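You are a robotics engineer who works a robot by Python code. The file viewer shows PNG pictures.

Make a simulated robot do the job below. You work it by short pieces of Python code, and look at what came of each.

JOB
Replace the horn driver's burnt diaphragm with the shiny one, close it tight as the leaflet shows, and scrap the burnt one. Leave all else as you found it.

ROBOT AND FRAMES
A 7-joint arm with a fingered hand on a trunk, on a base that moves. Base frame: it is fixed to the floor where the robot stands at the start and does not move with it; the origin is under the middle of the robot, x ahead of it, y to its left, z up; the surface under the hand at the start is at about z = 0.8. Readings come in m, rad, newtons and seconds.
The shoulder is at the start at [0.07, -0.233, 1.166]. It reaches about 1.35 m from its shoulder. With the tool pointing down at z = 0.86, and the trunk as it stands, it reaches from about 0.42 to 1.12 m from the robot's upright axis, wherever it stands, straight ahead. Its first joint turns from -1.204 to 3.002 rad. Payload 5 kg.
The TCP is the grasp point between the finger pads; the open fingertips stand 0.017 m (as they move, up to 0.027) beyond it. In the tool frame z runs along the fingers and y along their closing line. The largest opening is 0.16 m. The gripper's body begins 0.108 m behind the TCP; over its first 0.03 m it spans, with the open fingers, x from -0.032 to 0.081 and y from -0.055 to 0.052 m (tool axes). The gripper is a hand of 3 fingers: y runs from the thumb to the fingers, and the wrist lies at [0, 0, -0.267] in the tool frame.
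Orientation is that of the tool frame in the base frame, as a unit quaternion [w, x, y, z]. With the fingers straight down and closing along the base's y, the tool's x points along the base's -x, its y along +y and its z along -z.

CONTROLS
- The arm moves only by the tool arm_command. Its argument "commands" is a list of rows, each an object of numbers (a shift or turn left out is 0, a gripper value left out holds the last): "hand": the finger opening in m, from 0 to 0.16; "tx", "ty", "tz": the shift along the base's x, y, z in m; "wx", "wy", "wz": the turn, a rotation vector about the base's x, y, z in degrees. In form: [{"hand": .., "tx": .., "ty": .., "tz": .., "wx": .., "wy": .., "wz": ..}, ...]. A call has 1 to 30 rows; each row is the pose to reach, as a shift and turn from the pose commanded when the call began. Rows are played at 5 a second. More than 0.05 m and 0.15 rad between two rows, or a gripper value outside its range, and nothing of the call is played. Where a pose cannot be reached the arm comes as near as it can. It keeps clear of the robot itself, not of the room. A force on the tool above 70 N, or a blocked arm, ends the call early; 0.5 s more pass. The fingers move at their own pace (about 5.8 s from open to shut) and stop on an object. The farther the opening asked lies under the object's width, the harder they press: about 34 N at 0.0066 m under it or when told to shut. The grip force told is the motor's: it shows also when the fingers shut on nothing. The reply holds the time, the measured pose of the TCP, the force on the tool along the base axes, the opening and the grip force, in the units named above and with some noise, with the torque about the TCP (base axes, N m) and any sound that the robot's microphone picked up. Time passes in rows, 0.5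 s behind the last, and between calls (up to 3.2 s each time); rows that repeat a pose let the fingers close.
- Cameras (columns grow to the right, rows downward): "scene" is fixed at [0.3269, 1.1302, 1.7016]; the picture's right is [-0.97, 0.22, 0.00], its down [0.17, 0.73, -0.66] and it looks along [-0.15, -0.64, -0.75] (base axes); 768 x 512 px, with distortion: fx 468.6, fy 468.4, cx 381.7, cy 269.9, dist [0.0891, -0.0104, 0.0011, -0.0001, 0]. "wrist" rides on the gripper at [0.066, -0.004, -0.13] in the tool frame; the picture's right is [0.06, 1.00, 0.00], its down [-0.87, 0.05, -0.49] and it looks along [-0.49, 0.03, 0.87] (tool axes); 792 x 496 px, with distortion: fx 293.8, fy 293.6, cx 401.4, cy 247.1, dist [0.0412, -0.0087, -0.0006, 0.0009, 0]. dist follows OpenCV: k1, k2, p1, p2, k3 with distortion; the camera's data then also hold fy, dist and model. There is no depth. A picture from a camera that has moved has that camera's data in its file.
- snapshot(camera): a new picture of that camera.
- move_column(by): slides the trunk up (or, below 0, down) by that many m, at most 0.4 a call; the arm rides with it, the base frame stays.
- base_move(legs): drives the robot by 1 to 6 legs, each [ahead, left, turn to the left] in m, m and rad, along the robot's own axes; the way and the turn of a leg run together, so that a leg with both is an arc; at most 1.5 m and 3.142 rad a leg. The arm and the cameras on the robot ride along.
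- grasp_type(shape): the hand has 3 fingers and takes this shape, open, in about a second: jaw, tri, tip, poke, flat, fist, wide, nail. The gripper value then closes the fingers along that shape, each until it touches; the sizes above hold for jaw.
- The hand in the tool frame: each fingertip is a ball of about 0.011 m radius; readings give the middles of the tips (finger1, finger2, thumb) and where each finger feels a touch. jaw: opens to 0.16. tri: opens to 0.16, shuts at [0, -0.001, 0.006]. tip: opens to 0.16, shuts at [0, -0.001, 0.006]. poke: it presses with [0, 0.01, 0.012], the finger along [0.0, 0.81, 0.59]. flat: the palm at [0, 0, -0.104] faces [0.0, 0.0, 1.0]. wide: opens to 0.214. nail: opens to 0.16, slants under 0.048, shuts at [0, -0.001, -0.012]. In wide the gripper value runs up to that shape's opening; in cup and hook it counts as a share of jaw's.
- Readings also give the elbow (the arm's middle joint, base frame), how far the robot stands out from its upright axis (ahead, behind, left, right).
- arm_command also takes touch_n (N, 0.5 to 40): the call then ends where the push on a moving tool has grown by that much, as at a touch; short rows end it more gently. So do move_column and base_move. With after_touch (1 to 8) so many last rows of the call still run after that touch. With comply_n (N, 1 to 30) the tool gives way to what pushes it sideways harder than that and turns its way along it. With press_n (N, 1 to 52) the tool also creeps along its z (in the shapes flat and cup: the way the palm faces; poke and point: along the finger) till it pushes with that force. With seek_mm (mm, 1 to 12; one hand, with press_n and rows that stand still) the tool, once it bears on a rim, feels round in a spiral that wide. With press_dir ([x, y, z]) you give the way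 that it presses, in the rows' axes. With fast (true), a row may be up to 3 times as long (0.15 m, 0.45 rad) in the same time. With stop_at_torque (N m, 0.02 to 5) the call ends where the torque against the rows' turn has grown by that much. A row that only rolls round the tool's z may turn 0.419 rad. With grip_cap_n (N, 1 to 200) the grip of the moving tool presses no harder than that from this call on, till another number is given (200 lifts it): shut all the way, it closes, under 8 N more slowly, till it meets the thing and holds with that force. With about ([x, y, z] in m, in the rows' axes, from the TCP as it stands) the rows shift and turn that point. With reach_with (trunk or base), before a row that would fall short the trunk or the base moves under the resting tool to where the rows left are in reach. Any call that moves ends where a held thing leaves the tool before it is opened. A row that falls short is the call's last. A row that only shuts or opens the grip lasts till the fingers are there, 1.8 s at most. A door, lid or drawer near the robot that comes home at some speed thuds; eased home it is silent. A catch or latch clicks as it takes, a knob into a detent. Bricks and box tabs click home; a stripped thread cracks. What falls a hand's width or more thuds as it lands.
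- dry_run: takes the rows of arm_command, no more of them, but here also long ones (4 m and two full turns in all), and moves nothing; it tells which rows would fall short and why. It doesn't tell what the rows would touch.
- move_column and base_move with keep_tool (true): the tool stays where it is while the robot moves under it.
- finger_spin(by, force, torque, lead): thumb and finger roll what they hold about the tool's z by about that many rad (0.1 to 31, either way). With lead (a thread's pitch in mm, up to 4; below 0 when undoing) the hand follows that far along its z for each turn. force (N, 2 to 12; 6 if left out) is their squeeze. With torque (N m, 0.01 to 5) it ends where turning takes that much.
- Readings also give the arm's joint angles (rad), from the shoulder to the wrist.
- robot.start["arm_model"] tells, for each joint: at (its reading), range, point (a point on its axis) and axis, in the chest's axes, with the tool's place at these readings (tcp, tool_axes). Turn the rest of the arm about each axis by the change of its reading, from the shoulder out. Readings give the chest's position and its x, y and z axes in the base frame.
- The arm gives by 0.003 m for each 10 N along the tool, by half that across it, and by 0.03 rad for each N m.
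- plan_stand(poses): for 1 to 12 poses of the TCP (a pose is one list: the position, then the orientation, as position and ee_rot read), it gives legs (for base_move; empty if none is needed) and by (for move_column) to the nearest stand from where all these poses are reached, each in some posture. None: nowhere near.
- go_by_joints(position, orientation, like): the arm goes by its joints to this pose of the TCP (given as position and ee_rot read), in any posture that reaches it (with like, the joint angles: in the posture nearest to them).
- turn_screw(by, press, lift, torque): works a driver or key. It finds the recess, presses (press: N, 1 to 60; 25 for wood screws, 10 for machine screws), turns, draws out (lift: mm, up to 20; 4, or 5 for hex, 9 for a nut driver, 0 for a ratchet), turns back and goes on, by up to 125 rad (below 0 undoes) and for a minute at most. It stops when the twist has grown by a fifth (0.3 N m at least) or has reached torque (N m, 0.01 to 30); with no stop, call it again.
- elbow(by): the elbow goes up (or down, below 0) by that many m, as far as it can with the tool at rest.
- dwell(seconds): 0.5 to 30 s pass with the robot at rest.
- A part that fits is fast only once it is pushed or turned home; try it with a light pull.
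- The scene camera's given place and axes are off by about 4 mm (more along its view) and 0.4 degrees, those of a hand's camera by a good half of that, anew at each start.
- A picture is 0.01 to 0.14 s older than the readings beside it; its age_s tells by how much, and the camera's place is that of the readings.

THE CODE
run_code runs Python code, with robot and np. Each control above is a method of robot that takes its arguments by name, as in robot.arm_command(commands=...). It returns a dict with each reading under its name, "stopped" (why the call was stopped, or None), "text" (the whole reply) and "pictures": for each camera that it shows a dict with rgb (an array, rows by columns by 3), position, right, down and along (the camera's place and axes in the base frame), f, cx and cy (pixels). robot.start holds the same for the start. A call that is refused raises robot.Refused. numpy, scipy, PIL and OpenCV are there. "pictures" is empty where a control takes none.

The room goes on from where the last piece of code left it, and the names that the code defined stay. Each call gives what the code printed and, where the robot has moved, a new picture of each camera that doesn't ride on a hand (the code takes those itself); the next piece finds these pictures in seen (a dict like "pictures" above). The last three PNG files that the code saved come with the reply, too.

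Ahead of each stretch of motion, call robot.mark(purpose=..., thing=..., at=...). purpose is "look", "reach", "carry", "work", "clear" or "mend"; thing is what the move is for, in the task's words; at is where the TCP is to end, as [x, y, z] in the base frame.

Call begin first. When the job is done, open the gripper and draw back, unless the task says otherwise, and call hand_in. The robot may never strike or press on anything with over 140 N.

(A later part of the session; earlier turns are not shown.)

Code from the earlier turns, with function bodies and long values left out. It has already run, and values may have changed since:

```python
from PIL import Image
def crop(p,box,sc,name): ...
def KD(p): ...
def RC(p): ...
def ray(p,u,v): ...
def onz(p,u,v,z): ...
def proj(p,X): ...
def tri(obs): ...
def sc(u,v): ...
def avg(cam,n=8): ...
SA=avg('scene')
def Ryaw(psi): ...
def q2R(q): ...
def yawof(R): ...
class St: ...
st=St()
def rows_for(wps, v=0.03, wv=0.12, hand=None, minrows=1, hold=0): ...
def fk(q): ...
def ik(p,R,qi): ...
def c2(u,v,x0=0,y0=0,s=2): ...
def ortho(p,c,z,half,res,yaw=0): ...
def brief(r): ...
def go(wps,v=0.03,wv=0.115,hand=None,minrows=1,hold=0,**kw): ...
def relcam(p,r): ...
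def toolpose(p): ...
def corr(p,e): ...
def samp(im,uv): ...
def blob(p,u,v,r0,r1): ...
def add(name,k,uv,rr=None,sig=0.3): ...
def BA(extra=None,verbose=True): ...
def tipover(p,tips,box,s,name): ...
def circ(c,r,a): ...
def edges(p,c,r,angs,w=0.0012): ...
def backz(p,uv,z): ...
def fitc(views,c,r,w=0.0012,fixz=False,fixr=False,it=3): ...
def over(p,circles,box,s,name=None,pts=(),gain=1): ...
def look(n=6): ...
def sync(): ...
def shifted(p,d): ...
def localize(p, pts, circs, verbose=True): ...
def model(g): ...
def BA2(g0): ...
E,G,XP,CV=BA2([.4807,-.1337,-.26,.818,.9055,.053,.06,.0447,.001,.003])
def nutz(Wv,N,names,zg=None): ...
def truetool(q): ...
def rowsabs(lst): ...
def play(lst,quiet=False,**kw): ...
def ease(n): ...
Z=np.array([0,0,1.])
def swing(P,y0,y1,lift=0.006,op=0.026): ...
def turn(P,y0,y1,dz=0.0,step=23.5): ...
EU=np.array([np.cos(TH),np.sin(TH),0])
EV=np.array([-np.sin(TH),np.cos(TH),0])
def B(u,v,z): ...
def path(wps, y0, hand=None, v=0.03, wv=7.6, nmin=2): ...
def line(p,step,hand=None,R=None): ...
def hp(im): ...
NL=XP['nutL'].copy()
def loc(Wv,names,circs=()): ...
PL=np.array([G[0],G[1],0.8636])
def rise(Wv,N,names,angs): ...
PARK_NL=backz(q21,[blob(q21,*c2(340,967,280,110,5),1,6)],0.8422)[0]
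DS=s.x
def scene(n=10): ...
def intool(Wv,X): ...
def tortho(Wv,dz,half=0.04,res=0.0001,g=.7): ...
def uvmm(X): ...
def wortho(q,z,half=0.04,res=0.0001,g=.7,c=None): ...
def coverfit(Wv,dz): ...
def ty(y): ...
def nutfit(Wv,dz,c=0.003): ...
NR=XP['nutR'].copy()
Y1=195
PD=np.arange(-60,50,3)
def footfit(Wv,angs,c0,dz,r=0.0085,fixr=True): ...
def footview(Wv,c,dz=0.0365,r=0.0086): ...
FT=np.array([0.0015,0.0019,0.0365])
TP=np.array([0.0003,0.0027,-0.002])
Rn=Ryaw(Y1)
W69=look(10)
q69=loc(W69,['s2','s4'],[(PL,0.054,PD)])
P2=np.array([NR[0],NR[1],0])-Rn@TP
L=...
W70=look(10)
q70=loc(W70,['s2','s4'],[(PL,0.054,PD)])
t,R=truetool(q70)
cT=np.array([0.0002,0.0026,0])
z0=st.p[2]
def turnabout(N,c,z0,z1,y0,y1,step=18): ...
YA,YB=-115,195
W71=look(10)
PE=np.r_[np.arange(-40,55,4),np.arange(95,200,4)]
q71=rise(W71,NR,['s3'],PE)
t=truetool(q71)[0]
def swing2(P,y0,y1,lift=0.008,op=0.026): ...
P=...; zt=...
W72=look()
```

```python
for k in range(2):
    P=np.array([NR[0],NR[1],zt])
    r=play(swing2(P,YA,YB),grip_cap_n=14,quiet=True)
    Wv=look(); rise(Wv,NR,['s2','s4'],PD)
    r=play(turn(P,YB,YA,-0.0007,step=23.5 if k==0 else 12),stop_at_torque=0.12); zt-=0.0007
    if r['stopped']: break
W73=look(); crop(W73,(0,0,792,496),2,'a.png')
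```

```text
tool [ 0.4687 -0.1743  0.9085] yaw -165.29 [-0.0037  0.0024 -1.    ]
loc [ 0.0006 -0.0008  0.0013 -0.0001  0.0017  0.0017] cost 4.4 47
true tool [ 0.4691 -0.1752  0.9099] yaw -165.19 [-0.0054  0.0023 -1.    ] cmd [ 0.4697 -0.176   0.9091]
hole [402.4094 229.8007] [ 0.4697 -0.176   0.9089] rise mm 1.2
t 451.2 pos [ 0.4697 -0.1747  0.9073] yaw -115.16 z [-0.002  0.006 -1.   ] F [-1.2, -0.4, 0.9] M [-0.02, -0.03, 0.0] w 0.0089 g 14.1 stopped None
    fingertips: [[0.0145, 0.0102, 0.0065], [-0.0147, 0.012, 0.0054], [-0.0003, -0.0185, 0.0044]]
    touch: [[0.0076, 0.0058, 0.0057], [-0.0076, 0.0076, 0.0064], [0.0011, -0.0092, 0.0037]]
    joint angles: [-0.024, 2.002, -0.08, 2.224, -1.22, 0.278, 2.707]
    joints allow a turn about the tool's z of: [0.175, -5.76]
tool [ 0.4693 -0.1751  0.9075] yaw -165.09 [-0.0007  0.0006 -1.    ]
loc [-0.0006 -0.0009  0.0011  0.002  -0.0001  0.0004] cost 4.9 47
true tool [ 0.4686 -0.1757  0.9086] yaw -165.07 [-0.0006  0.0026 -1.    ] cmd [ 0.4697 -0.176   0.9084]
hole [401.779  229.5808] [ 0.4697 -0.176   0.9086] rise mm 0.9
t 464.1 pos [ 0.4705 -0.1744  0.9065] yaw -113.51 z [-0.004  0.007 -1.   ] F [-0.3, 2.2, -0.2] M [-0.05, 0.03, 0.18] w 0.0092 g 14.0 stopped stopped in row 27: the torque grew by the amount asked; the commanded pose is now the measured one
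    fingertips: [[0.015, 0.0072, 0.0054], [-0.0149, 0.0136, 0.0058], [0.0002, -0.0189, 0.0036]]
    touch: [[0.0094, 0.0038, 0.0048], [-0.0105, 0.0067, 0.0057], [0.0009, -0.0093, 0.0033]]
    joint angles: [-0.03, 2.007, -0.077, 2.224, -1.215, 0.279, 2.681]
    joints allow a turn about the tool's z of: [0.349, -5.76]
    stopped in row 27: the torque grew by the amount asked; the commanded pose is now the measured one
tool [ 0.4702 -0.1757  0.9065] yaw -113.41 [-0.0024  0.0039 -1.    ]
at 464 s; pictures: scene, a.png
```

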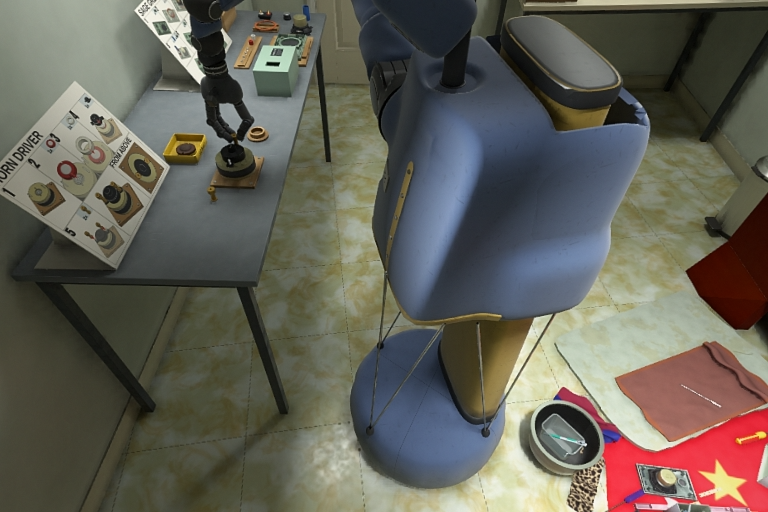

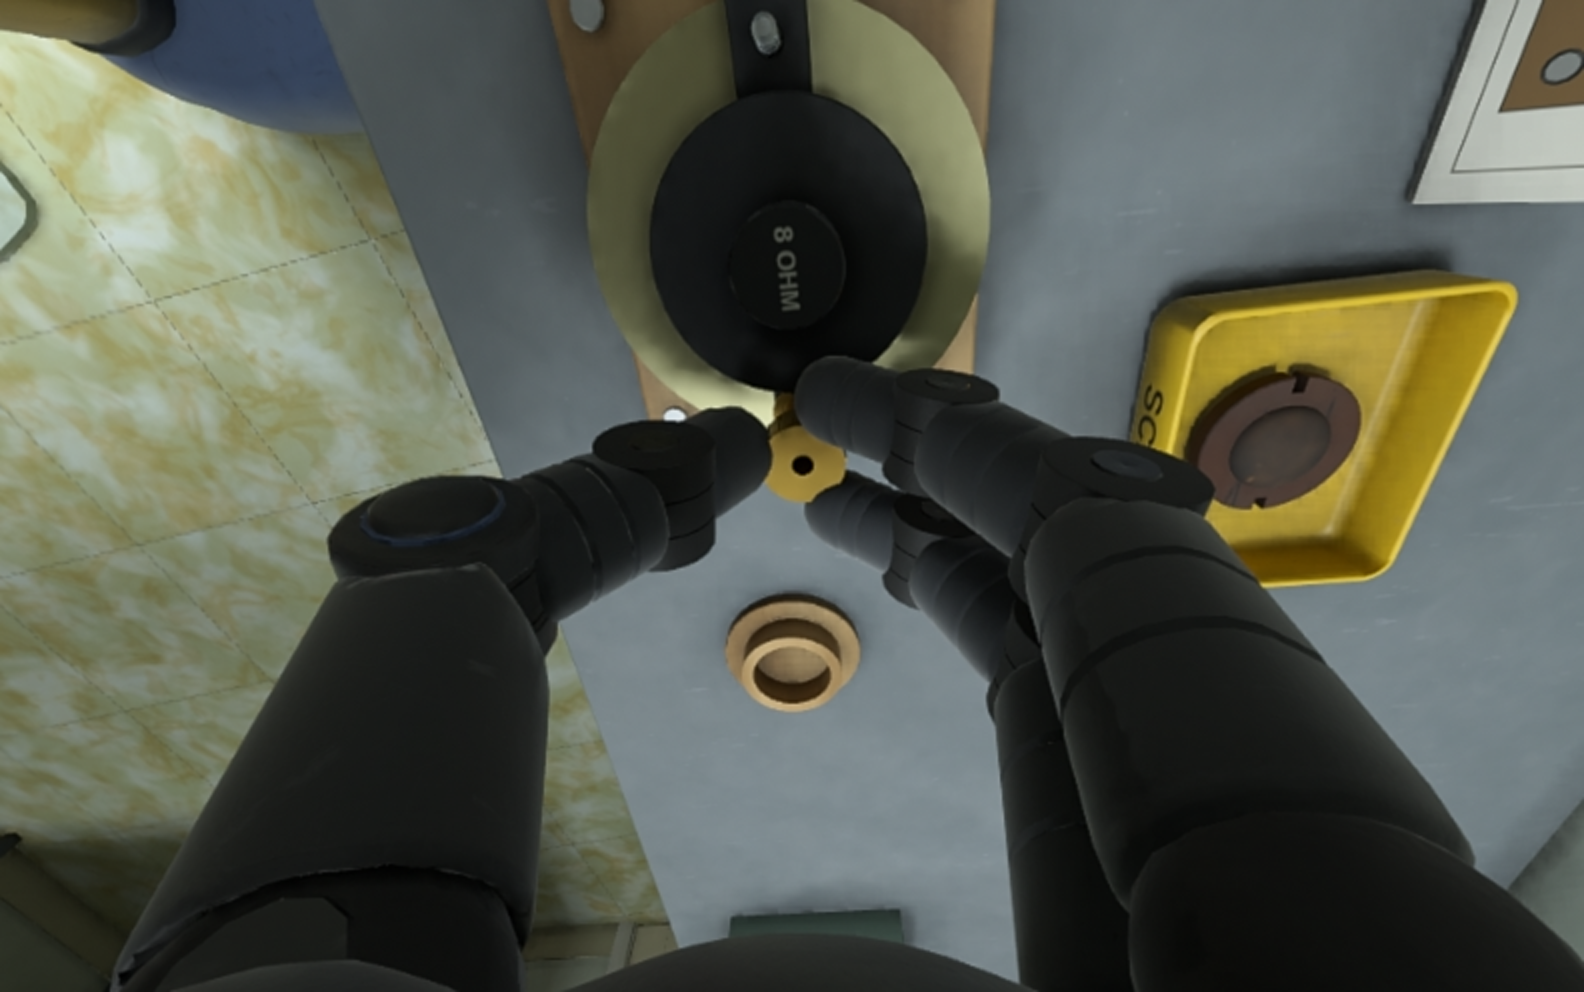

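```python
y=-113.5; st.p=np.array([NR[0],NR[1],0.9075]); st.R=Ryaw(y); P=st.p.copy()
r=play([(P,Ryaw(y),0.0)]+[(P,Ryaw(y-a),0.0) for a in (1.5,3,4.5,6,7.5,9,10.5,12)],grip_cap_n=26,stop_at_torque=0.12)
W74=look(); Image.fromarray(np.hstack([over(Wv,[],(350,160,450,270),7,gain=1.5) for Wv in (W73,W74)])).save('a.png')
```

```text
t 467.4 pos [ 0.4703 -0.1745  0.906 ] yaw -125.23 z [ 0.005  0.007 -1.   ] F [1.5, 3.0, 0.6] M [-0.02, -0.03, 0.29] w 0.0099 g 26.4 stopped None
    fingertips: [[0.015, 0.0072, 0.0054], [-0.0151, 0.0117, 0.0049], [0.0002, -0.0189, 0.0036]]
    touch: [[0.0082, 0.004, 0.0052], [-0.0095, 0.0071, 0.0062], [0.0011, -0.0096, 0.0043]]
    joint angles: [-0.014, 1.99, -0.08, 2.227, -1.229, 0.272, 2.88]
    joints allow a turn about the tool's z of: [0.0, -5.934]
tool [ 0.4697 -0.1743  0.9064] yaw -125.25 [ 0.0053  0.0075 -1.    ]
at 467 s; pictures: scene, a.png
```

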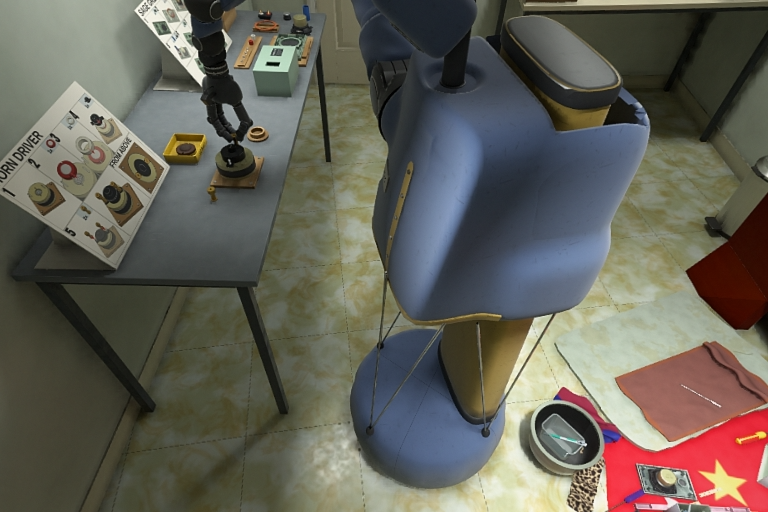

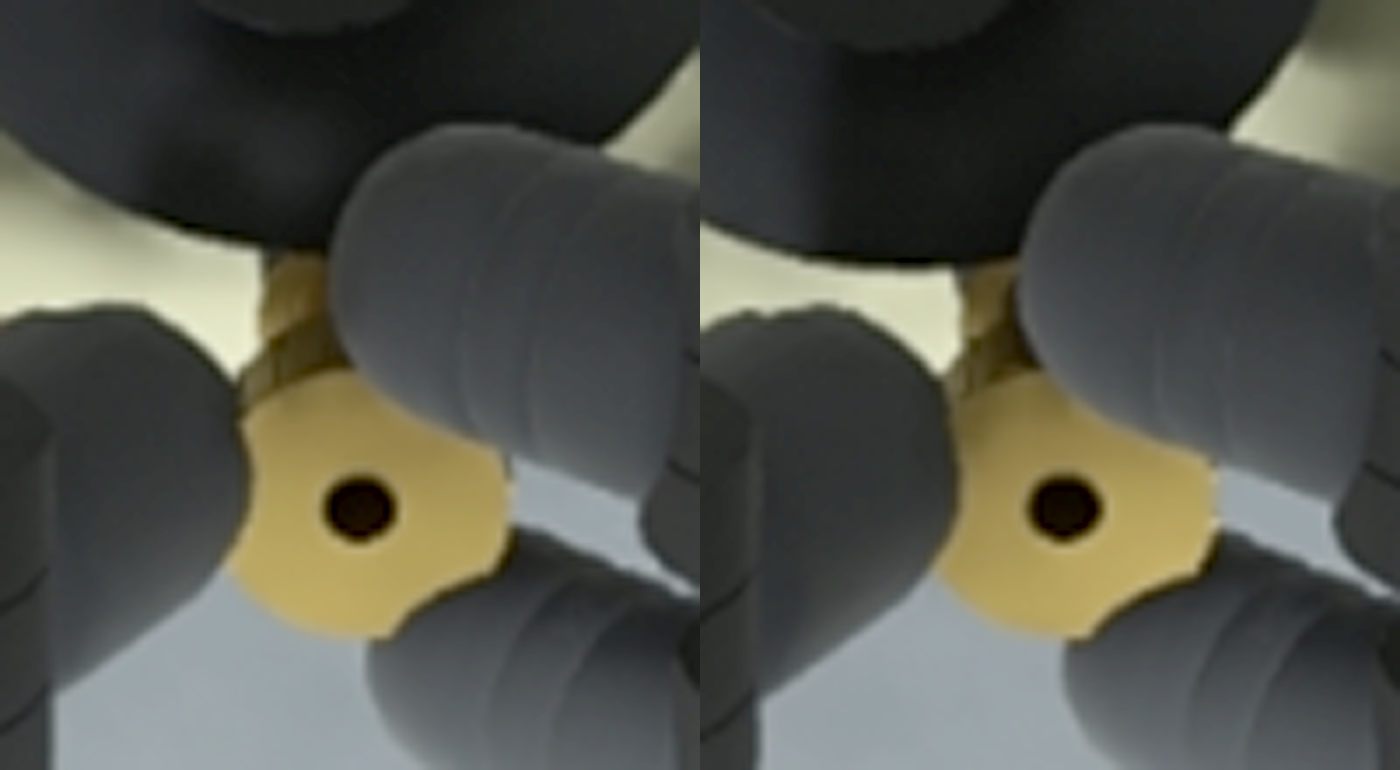

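```python
y=-125.5; P=st.p.copy()
robot.mark(purpose='clear',thing="right thumb nut",at=(P+0.028*Z).tolist())
r=play([(P,st.R,0.026),(P+0.008*Z,st.R,0.026),(P+0.02*Z,st.R,0.026),(P+0.028*Z,st.R,0.026)],quiet=True)
YP=70; TG=PARK_NL-0.0028*ty(YP)
robot.mark(purpose='reach',thing="left thumb nut",at=TG.tolist())
r=play(path([(B(0.012,0.03,0.94),-50),(B(0.035,0.11,0.915),25),(TG+0.025*Z,YP)],y,0.03,wv=8.2))
W75=look(); c=nutfit(W75,0.025); over(W75,[],(320,130,480,290),6,'a.png',gain=1.3)
S3=scene(); Image.fromarray(np.hstack([over(shifted(SA,DS),[],(215,125,260,185),16,gain=1.3),over(S3,[],(215,125,260,185),16,gain=1.3)])).save('b.png')
```

```text
t 474.8 pos [ 0.5561 -0.0215  0.8674] yaw 69.64 z [ 0.002 -0.006 -1.   ] F [0.1, 0.0, 0.2] M [-0.03, -0.02, -0.02] w 0.0314 g 0.1 stopped None
    fingertips: [[0.0151, 0.0248, 0.0056], [-0.0144, 0.0246, 0.006], [-0.0005, -0.0264, 0.0046]]
    joint angles: [-0.539, 2.316, 0.267, 2.239, -0.881, 0.248, -0.143]
    joints allow a turn about the tool's z of: [3.142, -2.793]
tool [ 0.5541 -0.0226  0.867 ] yaw 69.67 [ 0.001  -0.0029 -1.    ]
hole [403.0593 209.1159] [0.0016 0.0013 0.025 ] rim [0.002  0.0014 0.0249] (0.035, 36)
at 475 s; pictures: scene, a.png, b.png
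```

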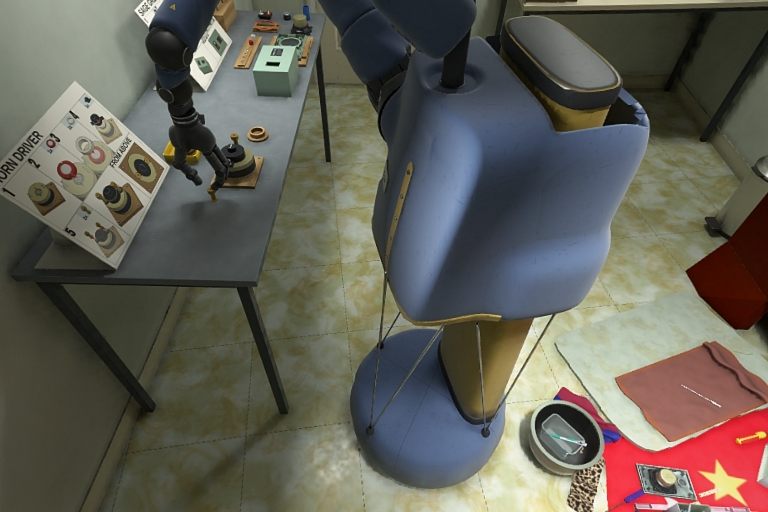

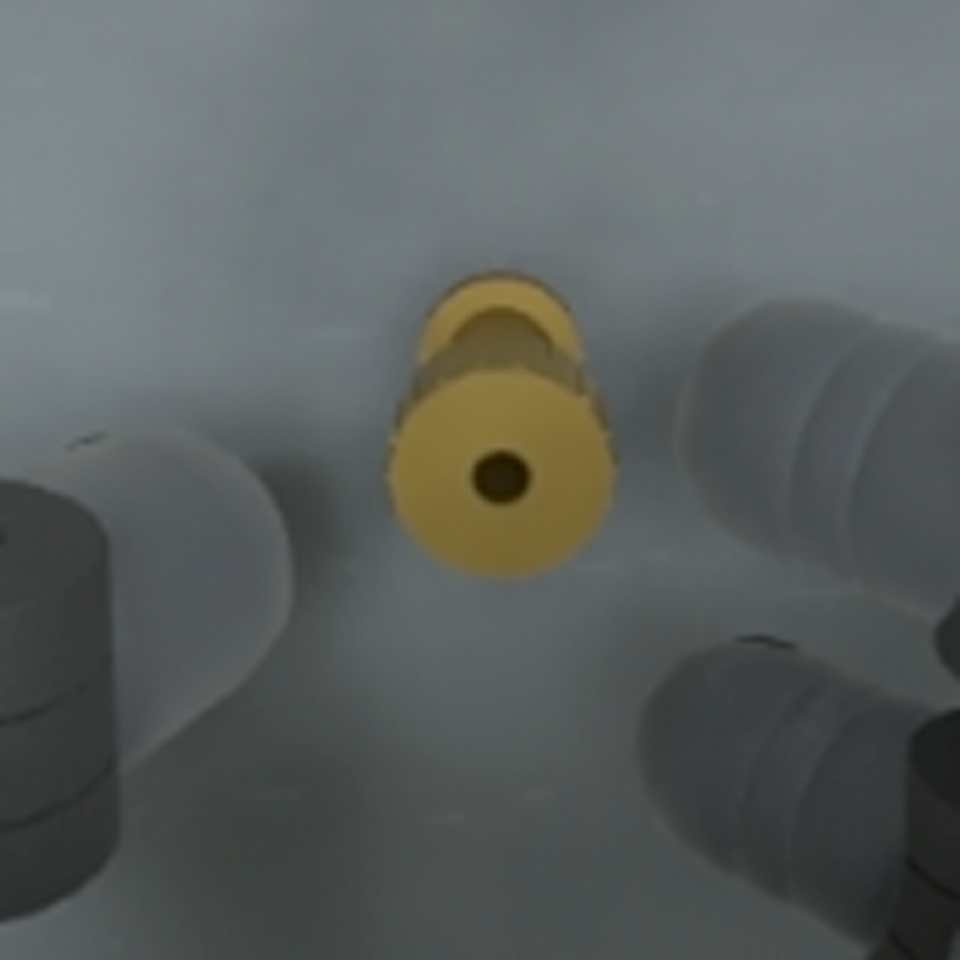

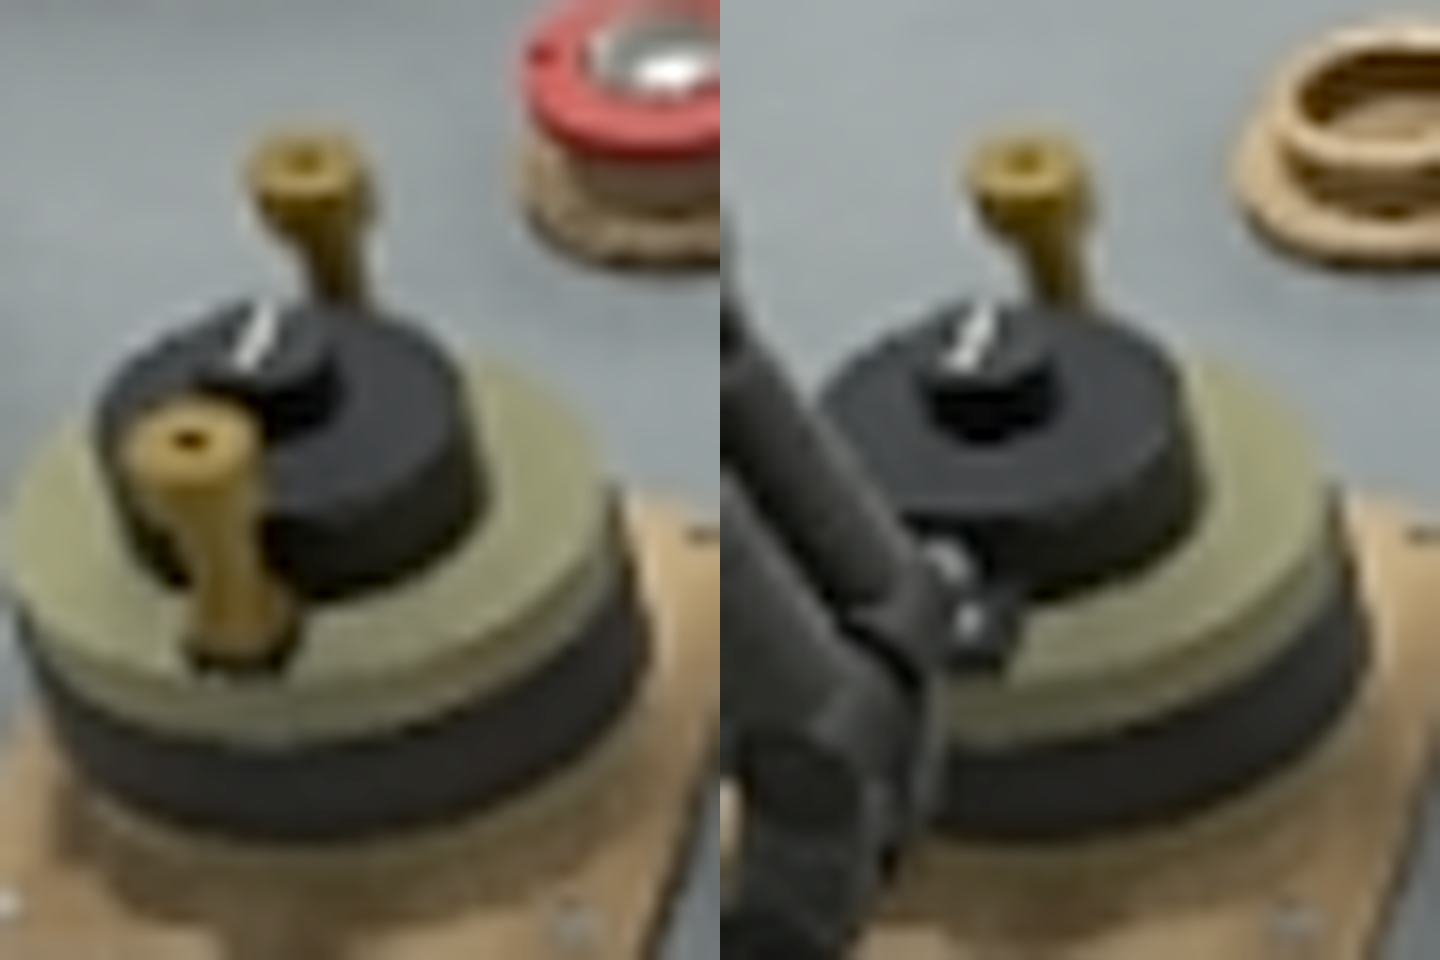

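```python
P=st.p+st.R@(np.array([0.0018,0.0014,0.025])-np.array([0,0.0028,-0.0015]))
r=play(path([(P,YP)],YP,0.025,v=0.009),quiet=True)
W76=look(); c=nutfit(W76,-0.0015)
d=st.R@np.array([0,c[1]-0.0028,0]); P=st.p+(d if np.linalg.norm(d)>0.0004 else 0)
r=play([(P,st.R,0.0)]*4,grip_cap_n=8)
W77=look(); c=nutfit(W77,-0.0015)
ok=all(x is not None for x in r.get('touch',[None])) and abs(c[1]-0.0028)<0.002
print(ok)
if ok:
    Y1=185; TG=np.array([NL[0],NL[1],0.9245])-Ryaw(Y1)@np.array([0.001,0.002,0])
    robot.mark(purpose='carry',thing="left thumb nut",at=[TG[0],TG[1],0.909])
    r=play([(P+0.003*Z,st.R,None)]+path([(P+[-0.002,-0.003,0.055],YP+30),(B(0.018,0.08,0.931),Y1-30),(TG+0.005*Z,Y1),(TG,Y1)],YP,v=0.02)+[(TG,Ryaw(Y1),None)])
    W78=look(10); PF=np.arange(-50,25,3); q78=loc(W78,['s2','s4'],[(PL,0.054,PF)]); nutfit(W78,-0.002)
    Image.fromarray(np.hstack([footview(W76,(0.0,0.0028)),footview(W78,(0.0,0.0028))])).save('a.png')
    over(q78,[(PL,0.054)],(290,50,590,300),4,'b.png',gain=1.3,pts=[B(0,.044,.8845),B(0,.044,.869),XP['s2'],XP['s4']])
```

```text
tool [ 0.5556 -0.025   0.8407] yaw 69.69 [-0.0017 -0.0011 -1.    ]
hole [405.9087 234.3076] [-0.0007  0.0027 -0.0015] rim [-0.0007  0.0027 -0.0016] (0.062, 36)
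t 477.8 pos [ 0.556  -0.0241  0.8393] yaw 69.64 z [ 0.002 -0.006 -1.   ] F [-1.1, -1.5, 0.1] M [0.05, 0.0, 0.03] w 0.0073 g 5.5 stopped None
    mean force: [-0.17, 0.28, 0.21]
    fingertips: [[0.0151, 0.0128, 0.0059], [-0.0148, 0.0155, 0.0065], [0.0, -0.0162, 0.005]]
    touch: [[0.0084, 0.0081, 0.0061], [-0.0089, 0.0103, 0.0062], [0.0002, -0.0064, 0.0051]]
    joint angles: [-0.59, 2.311, 0.262, 2.231, -0.859, 0.206, -0.148]
    joints allow a turn about the tool's z of: [3.142, -2.793]
tool [ 0.5558 -0.025   0.8407] yaw 69.70 [-0.0015 -0.0011 -1.    ]
hole [405.9511 233.6981] [-0.0004  0.0027 -0.0015] rim [-0.0017  0.0028  0.0007] (0.096, 30)
True
t 482.1 pos [ 0.4915 -0.0872  0.9235] yaw -175.53 z [ 0.004  0.    -1.   ] F [0.8, -0.3, -1.0] M [0.04, 0.0, 0.0] w 0.007 g 5.9 stopped None
    fingertips: [[0.0151, 0.0128, 0.0059], [-0.0148, 0.0155, 0.0065], [0.0, -0.0162, 0.005]]
    touch: [[0.0082, 0.0078, 0.006], [-0.0085, 0.0096, 0.0066], [0.0003, -0.0055, 0.005]]
    joint angles: [-0.209, 2.313, -0.023, 2.309, -0.862, 0.337, -2.274]
    joints allow a turn about the tool's z of: [5.236, -0.698]
tool [ 0.49   -0.0886  0.9245] yaw -175.57 [ 0.002  -0.0001 -1.    ]
loc [-0.0003 -0.0002 -0.0004  0.001  -0.0015  0.0008] cost 4.2 35
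true tool [ 0.4899 -0.0888  0.924 ] yaw -175.52 [ 0.0035  0.0009 -1.    ] cmd [ 0.4911 -0.089   0.9245]
hole [405.7199 233.7843] [-0.0002  0.0026 -0.002 ] rim [-0.0009  0.0027 -0.0003] (0.082, 29)
at 482 s; pictures: scene, a.png, b.png
```

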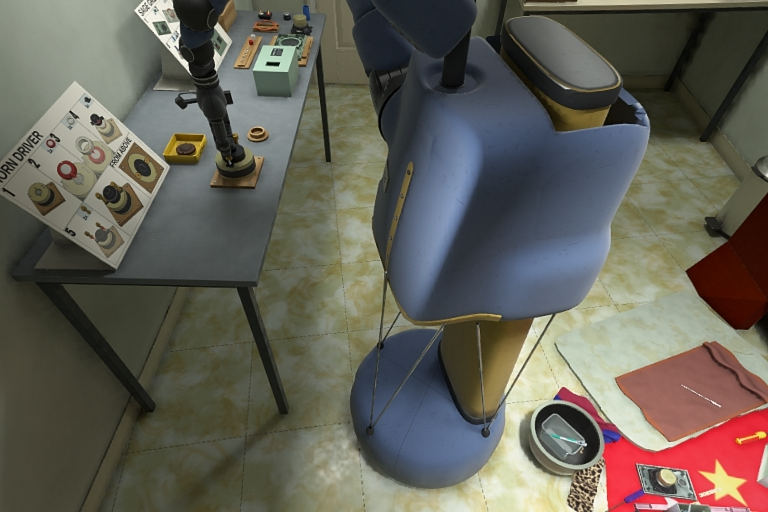

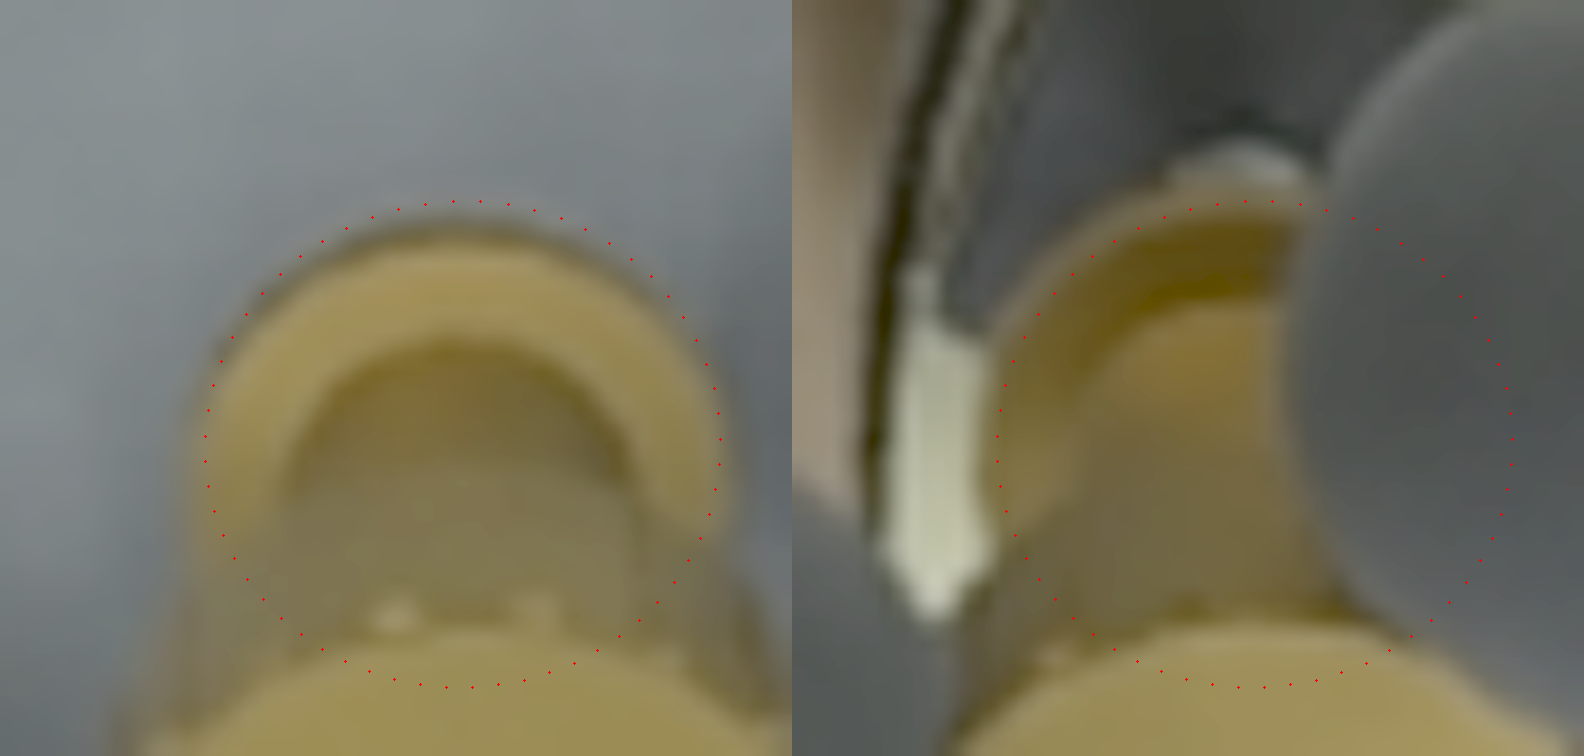

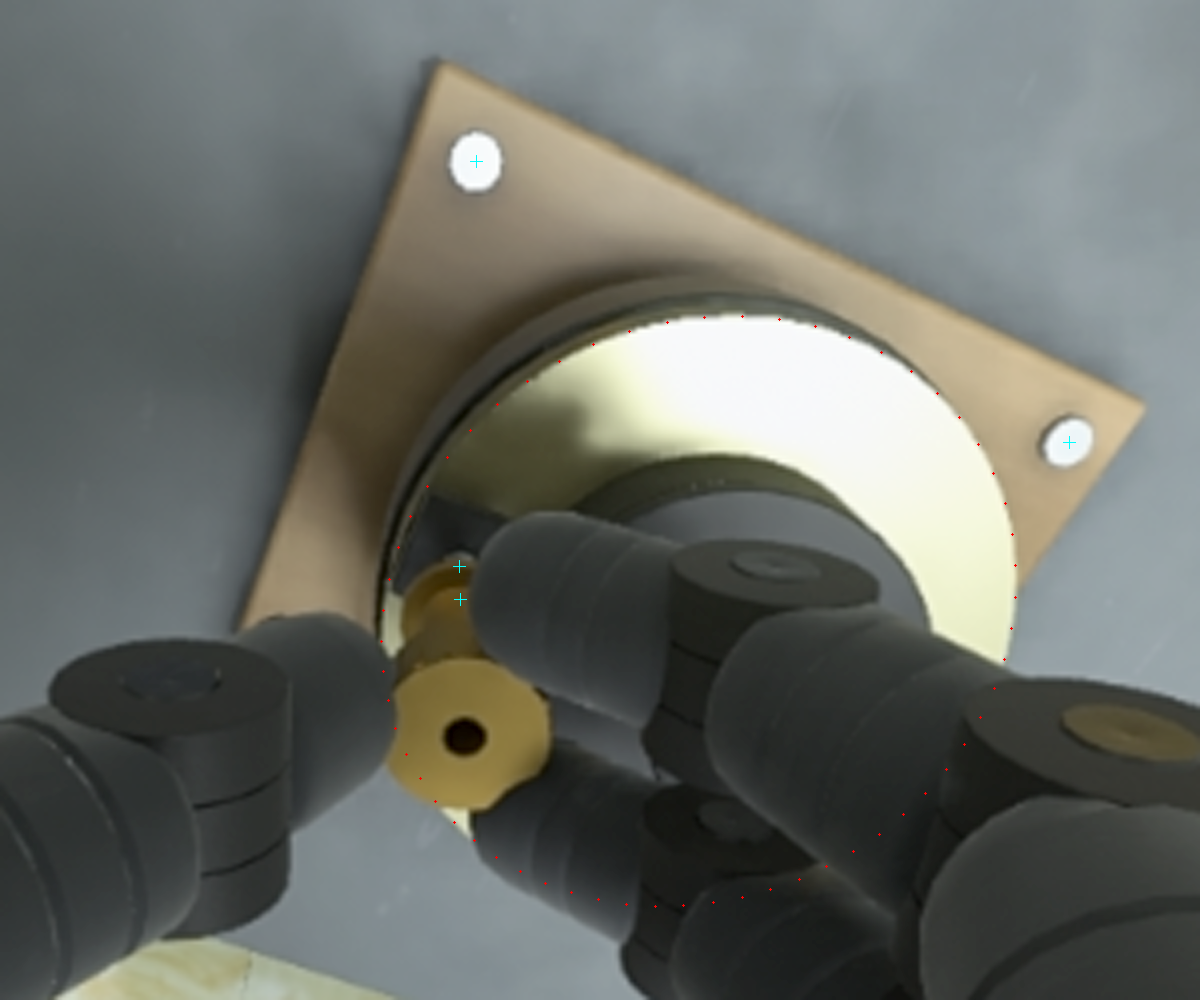

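```python
FT=np.array([0.0007,0.0026,0.0368]); TP=np.array([-0.0003,0.0026,-0.0017])
t,R=truetool(q78); print('foot',uvmm(t+R@FT),(t+R@FT)[2])
st.p=t; Rn=Ryaw(Y1)
TG=t+(np.array([NL[0],NL[1],0.8862])-(t+R@FT))
r=play(line(TG,0.0012)+[(TG,Rn,None)])
W79=look(10); PF=np.arange(-90,25,3); q79=loc(W79,['s2','s4'],[(PL,0.054,PF)]); t,R=truetool(q79); print('foot',uvmm(t+R@FT),(t+R@FT)[2])
Image.fromarray(np.hstack([footview(W78,FT),footview(W79,FT)])).save('a.png')
```

```text
foot [-1.29 43.31] 0.8872040078634021
t 483.0 pos [ 0.4922 -0.0868  0.9221] yaw -175.18 z [ 0.002  0.004 -1.   ] F [0.1, 0.5, -0.8] M [0.0, 0.0, 0.02] w 0.007 g 6.4 stopped None
    fingertips: [[0.0151, 0.0128, 0.0059], [-0.0148, 0.0155, 0.0065], [0.0, -0.0162, 0.005]]
    touch: [[0.0077, 0.0081, 0.0056], [-0.0083, 0.0102, 0.0073], [-0.0008, -0.006, 0.0046]]
    joint angles: [-0.215, 2.313, -0.021, 2.306, -0.86, 0.34, -2.279]
    joints allow a turn about the tool's z of: [5.236, -0.698]
tool [ 0.4916 -0.0877  0.9241] yaw -175.17 [-0.001   0.0029 -1.    ]
loc [-0.0003 -0.0012 -0.0006 -0.0002 -0.0019 -0.001 ] cost 6.9 47
true tool [ 0.4916 -0.0888  0.9234] yaw -175.23 [ 0.0009  0.0027 -1.    ] cmd [ 0.4913 -0.0884  0.923 ]
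foot [ 0.26 43.78] 0.8865686759200659
at 483 s; pictures: scene, a.png
```

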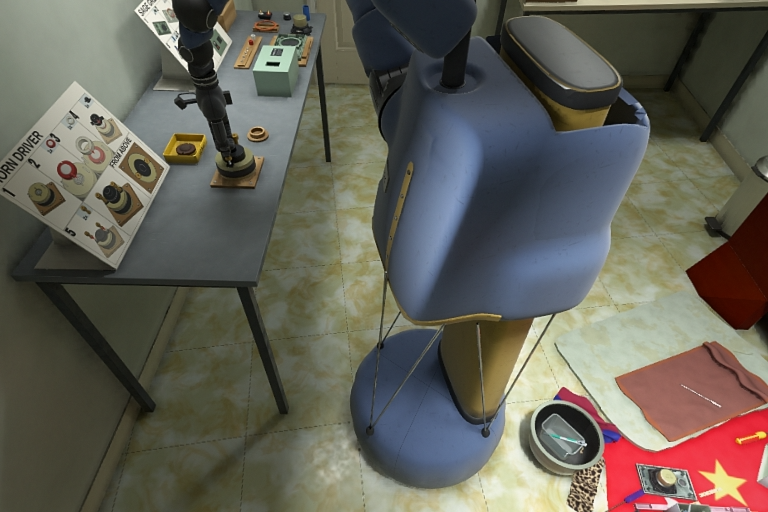

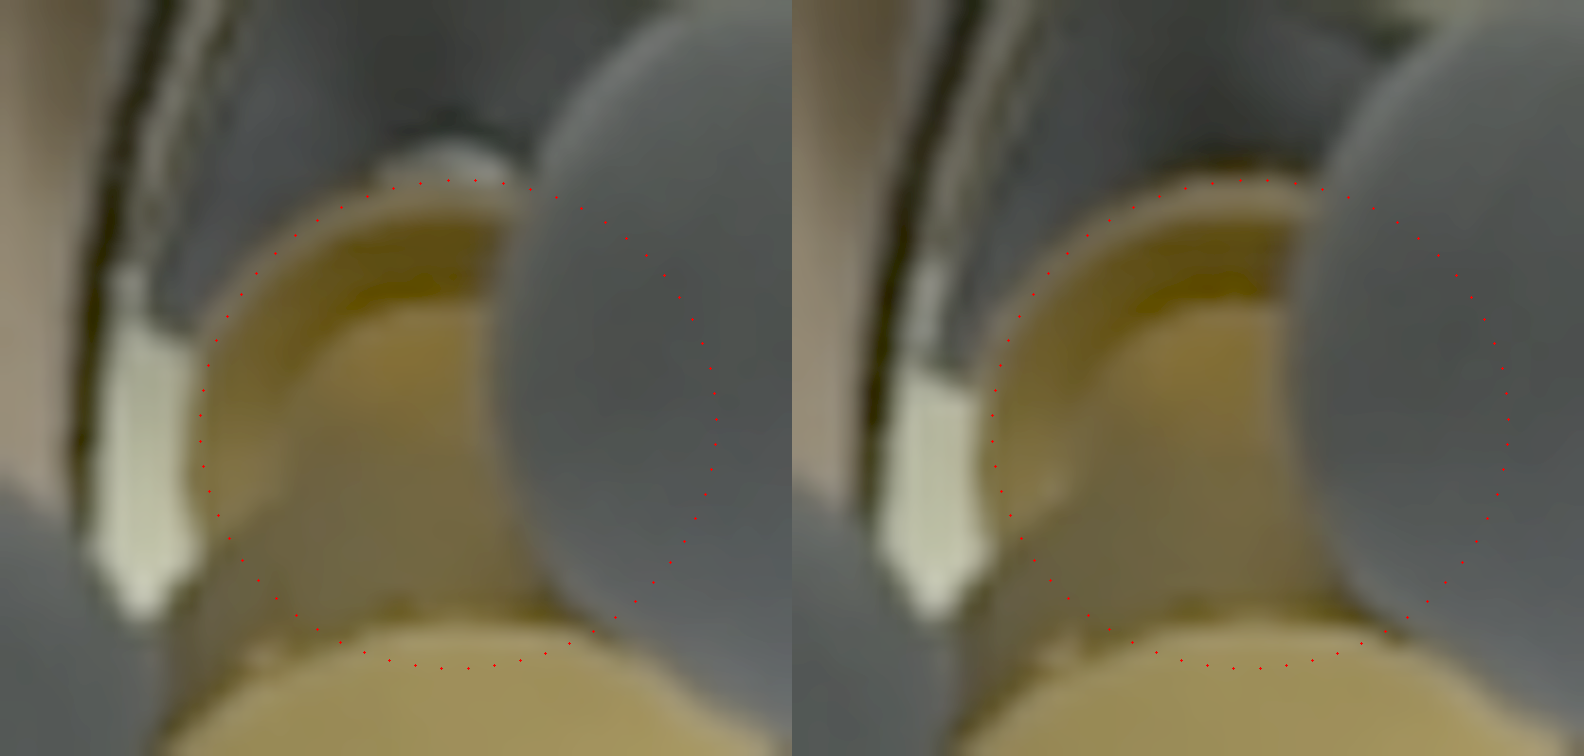

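```python
st.p=truetool(q79)[0]; P=st.p-0.0003*EU
L=[(np.array([P[0],P[1],z]),Rn,None) for z in (0.9228,0.922,0.9212,0.9204,0.9194,0.9182,0.917)]
for k,z in enumerate((0.9157,0.9143,0.913,0.9118,0.9108,0.9098,0.9088,0.9078,0.9068)):
    s=min(1,(k+1)/4); Rk=Ryaw(Y1+23*s); ax=(P+Rn@TP)*(1-s)+NL*s
    L.append((np.r_[(ax-Rk@TP)[:2],z],Rk,None))
r=play(L,touch_n=2.5)
W80=look(10); PG=np.arange(-60,30,3); q80=loc(W80,['s4'],[(PL,0.054,PG)]); t,R=truetool(q80); print('top',uvmm(t+R@TP),(t+R@TP)[2]); nutfit(W80,-0.0017)
Image.fromarray(np.hstack([footview(W79,FT),footview(W80,FT)])).save('a.png')
crop(avg('scene'),(195,100,275,190),10,'b.png')
```

```text
t 486.5 pos [ 0.4936 -0.0869  0.9092] yaw -152.34 z [ 0.001  0.006 -1.   ] F [-0.9, -0.5, -1.3] M [-0.05, -0.03, 0.0] w 0.0077 g 7.2 stopped stopped in row 15: the force on the tool changed by as much as was asked; the commanded pose now lies on the row's line, as far along as the tool got
    fingertips: [[0.0151, 0.0128, 0.0059], [-0.015, 0.0142, 0.0065], [0.0, -0.0162, 0.005]]
    touch: [[0.0085, 0.0072, 0.0059], [-0.008, 0.0093, 0.0069], [-0.0014, -0.0063, 0.005]]
    joint angles: [-0.241, 2.318, -0.033, 2.307, -0.831, 0.316, -2.674]
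    joints allow a turn about the tool's z of: [5.585, -0.349]
    stopped in row 15: the force on the tool changed by as much as was asked; the commanded pose now lies on the row's line, as far along as the tool got
tool [ 0.4928 -0.0872  0.9102] yaw -152.50 [ 0.0007  0.005  -1.    ]
loc [-0.0009 -0.0008  0.0001 -0.001   0.0007 -0.0003] cost 27.0 36
true tool [ 0.4918 -0.0881  0.9103] yaw -152.52 [ 0.      0.0039 -1.    ] cmd [ 0.4936 -0.0869  0.9092]
top [ 0.25 44.51] 0.9120375542999589
hole [405.7076 233.8536] [-0.0004  0.0026 -0.0017] rim [ 0.0016  0.0023 -0.0048] (0.158, 29)
at 487 s; pictures: scene, a.png, b.png
```

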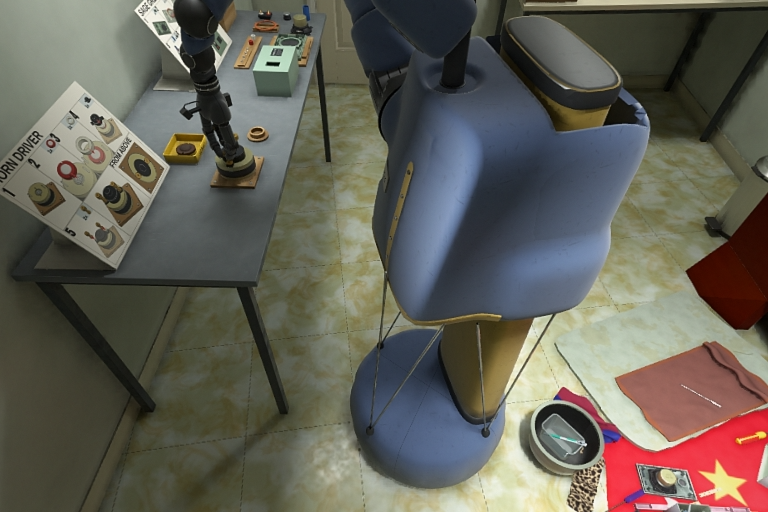

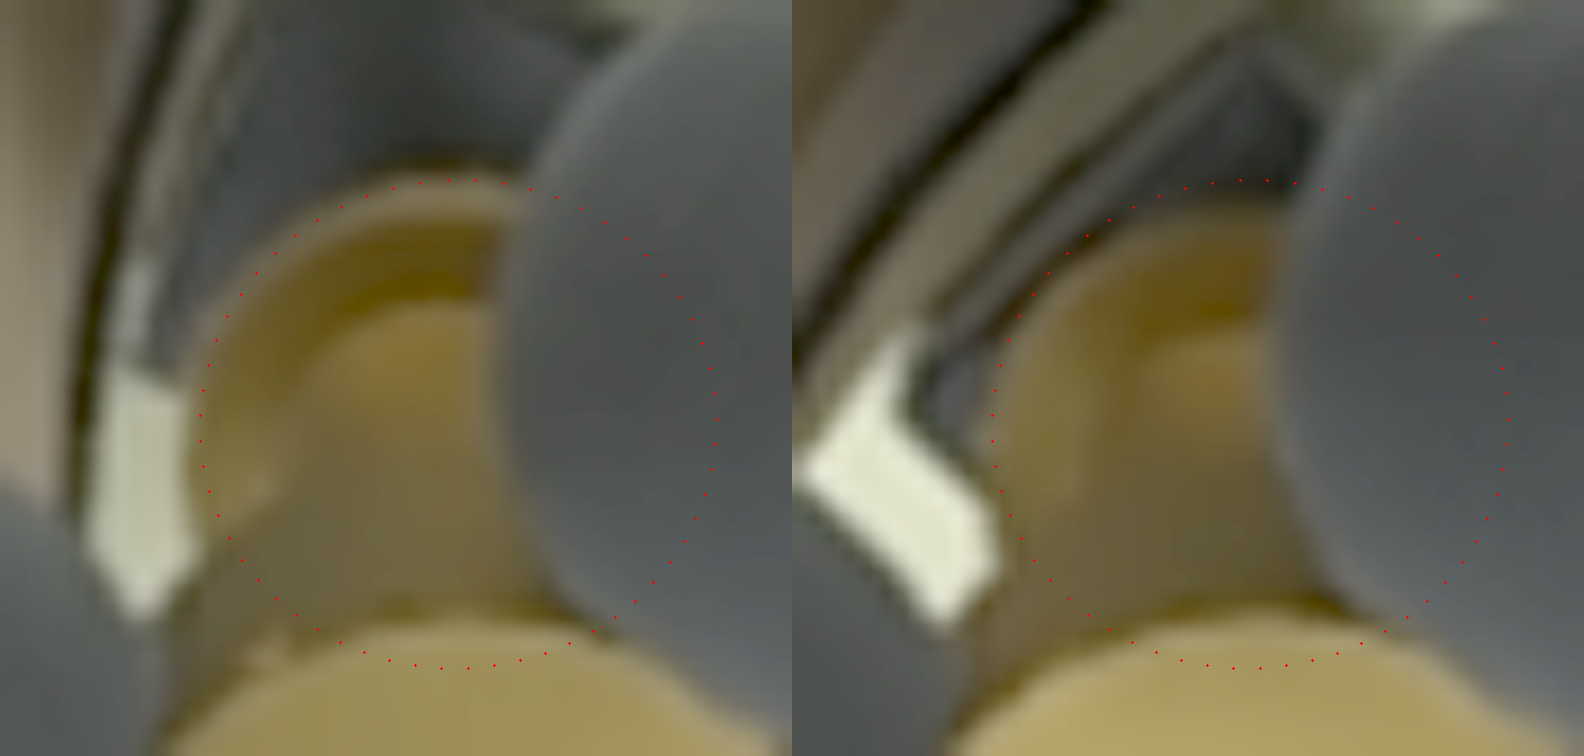

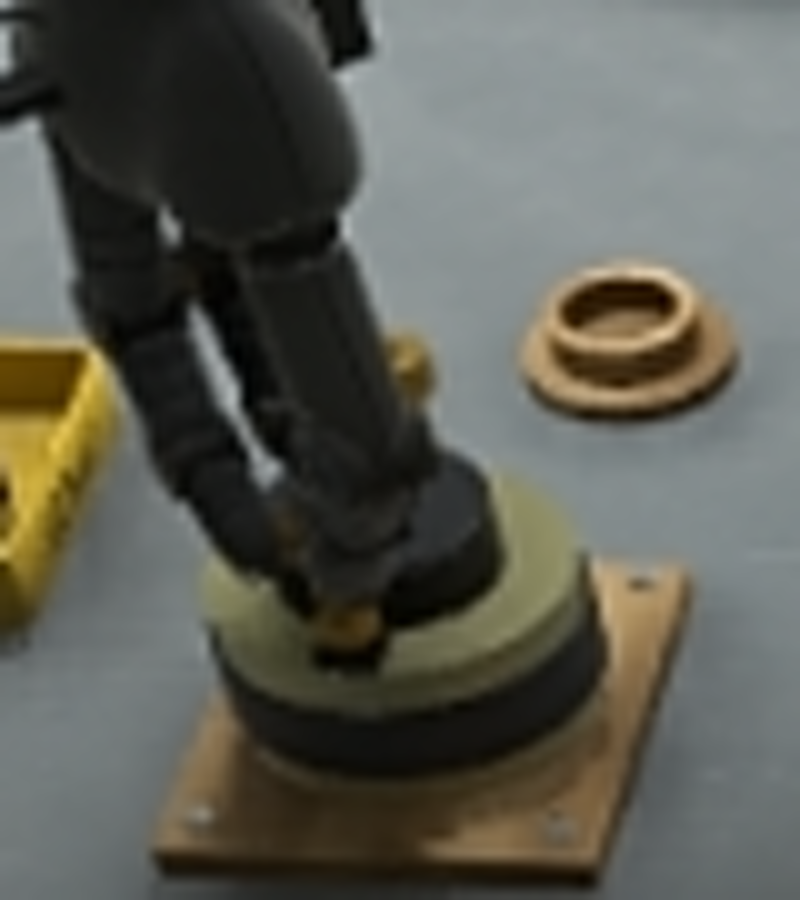

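```python
st.p=truetool(q80)[0]; st.R=Ryaw(208)
robot.mark(purpose='work',thing="left thumb nut",at=[NL[0],NL[1],0.9085])
z0=st.p[2]; YA,YB=-106,210
r=play(turnabout(NL,np.array([-0.0002,0.0026,0]),z0-0.0014,z0-0.0022,208,YA),fast=True,stop_at_torque=0.2)
Wv=look(); q=rise(Wv,NL,['s3','s4'],[])
zt=0.9105
if not r['stopped']:
  for k in range(3):
    P=np.array([NL[0],NL[1],zt])
    r=play(swing2(P,YA,YB),grip_cap_n=10 if k<2 else 14,quiet=True)
    r=play(turn(P,YB,YA,-0.0008),stop_at_torque=0.15); zt-=0.0007
    Wv=look(); q=rise(Wv,NL,['s3','s4'],[])
    if r['stopped']: break
over(Wv,[],(330,150,470,280),7,'a.png',gain=1.4);
```

```text
t 490.9 pos [ 0.4902 -0.088   0.907 ] yaw -106.51 z [ 0.    0.01 -1.  ] F [-0.3, 0.8, 1.4] M [0.01, 0.0, -0.02] w 0.0071 g 8.0 stopped None
    fingertips: [[0.0145, 0.0122, 0.0065], [-0.0149, 0.0133, 0.0053], [0.0, -0.0162, 0.005]]
    touch: [[0.0087, 0.0069, 0.0057], [-0.0091, 0.008, 0.0055], [0.0, -0.0069, 0.0048]]
    joint angles: [-0.264, 2.087, 0.168, 2.3, -1.131, 0.281, 2.772]
    joints allow a turn about the tool's z of: [0.175, -5.76]
tool [ 0.4888 -0.0898  0.9101] yaw -106.41 [ 0.0024  0.0054 -1.    ]
loc [ 0.0012 -0.0003 -0.0021 -0.0001 -0.0006 -0.0004] cost 2.6 10
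true tool [ 0.4901 -0.0902  0.908 ] yaw -106.43 [ 0.003   0.0053 -1.    ] cmd [ 0.4899 -0.09    0.9081]
hole [404.9698 233.2815] [ 0.4922 -0.0909  0.9097] rise mm 2.0
t 501.1 pos [ 0.4929 -0.0908  0.91  ] yaw -106.51 z [-0.005  0.006 -1.   ] F [-1.3, -1.4, 0.0] M [-0.01, -0.02, 0.03] w 0.0085 g 6.9 stopped None
    fingertips: [[0.0149, 0.0106, 0.006], [-0.0154, 0.0104, 0.0059], [0.0007, -0.0206, 0.0055]]
    touch: [[0.0087, 0.0048, 0.0059], [-0.0094, 0.0042, 0.0064], [-0.0002, -0.01, 0.0055]]
    joint angles: [-0.272, 2.096, 0.173, 2.292, -1.129, 0.286, 2.77]
    joints allow a turn about the tool's z of: [0.175, -5.76]
tool [ 0.4939 -0.0912  0.9087] yaw -106.48 [-0.0017  0.0044 -1.    ]
loc [-0.0006 -0.0006  0.0001 -0.0003  0.0001 -0.0012] cost 0.8 10
true tool [ 0.4932 -0.0919  0.9089] yaw -106.54 [-0.0018  0.0041 -1.    ] cmd [ 0.4923 -0.0909  0.9097]
hole [398.0782 230.1727] [ 0.4922 -0.0909  0.9091] rise mm 1.5
t 511.7 pos [ 0.4944 -0.0908  0.9076] yaw -106.51 z [-0.002  0.009 -1.   ] F [1.4, -2.0, 0.7] M [-0.02, -0.01, -0.02] w 0.0079 g 9.9 stopped None
    fingertips: [[0.0152, 0.0091, 0.0063], [-0.0149, 0.0099, 0.0078], [-0.0007, -0.0203, 0.0035]]
    touch: [[0.0089, 0.0038, 0.0065], [-0.0094, 0.0038, 0.0066], [0.0, -0.0101, 0.0041]]
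    joint angles: [-0.272, 2.086, 0.18, 2.293, -1.14, 0.284, 2.766]
    joints allow a turn about the tool's z of: [0.175, -5.76]
tool [ 0.4925 -0.091   0.9074] yaw -106.47 [-0.0007  0.0052 -1.    ]
loc [ 0.0007 -0.0008  0.0007 -0.0004 -0.0004 -0.    ] cost 0.9 10
true tool [ 0.4933 -0.0919  0.9081] yaw -106.48 [-0.0004  0.0047 -1.    ] cmd [ 0.4923 -0.0909  0.909 ]
hole [398.0361 230.0531] [ 0.4923 -0.0909  0.9081] rise mm 0.4
t 522.1 pos [ 0.4951 -0.0903  0.9065] yaw -106.26 z [-0.004  0.009 -1.   ] F [-0.5, -1.8, -0.3] M [0.0, 0.01, -0.03] w 0.0073 g 9.4 stopped None
    fingertips: [[0.0141, 0.0085, 0.0057], [-0.0153, 0.0107, 0.0061], [-0.0001, -0.0192, 0.0045]]
    touch: [[0.0094, 0.0024, 0.0058], [-0.0102, 0.0041, 0.0063], [-0.0002, -0.0099, 0.0051]]
    joint angles: [-0.281, 2.087, 0.183, 2.29, -1.14, 0.284, 2.763]
    joints allow a turn about the tool's z of: [0.175, -5.76]
tool [ 0.4926 -0.0902  0.9074] yaw -106.23 [-0.0041  0.0038 -1.    ]
loc [ 0.0006 -0.0011  0.     -0.0004 -0.0001  0.0009] cost 1.0 10
true tool [ 0.4932 -0.0914  0.9075] yaw -106.18 [-0.004   0.0034 -1.    ] cmd [ 0.4923 -0.0909  0.9083]
hole [398.351  230.8602] [ 0.4923 -0.0909  0.9075] rise mm -0.2
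at 522 s; pictures: scene, a.png
```

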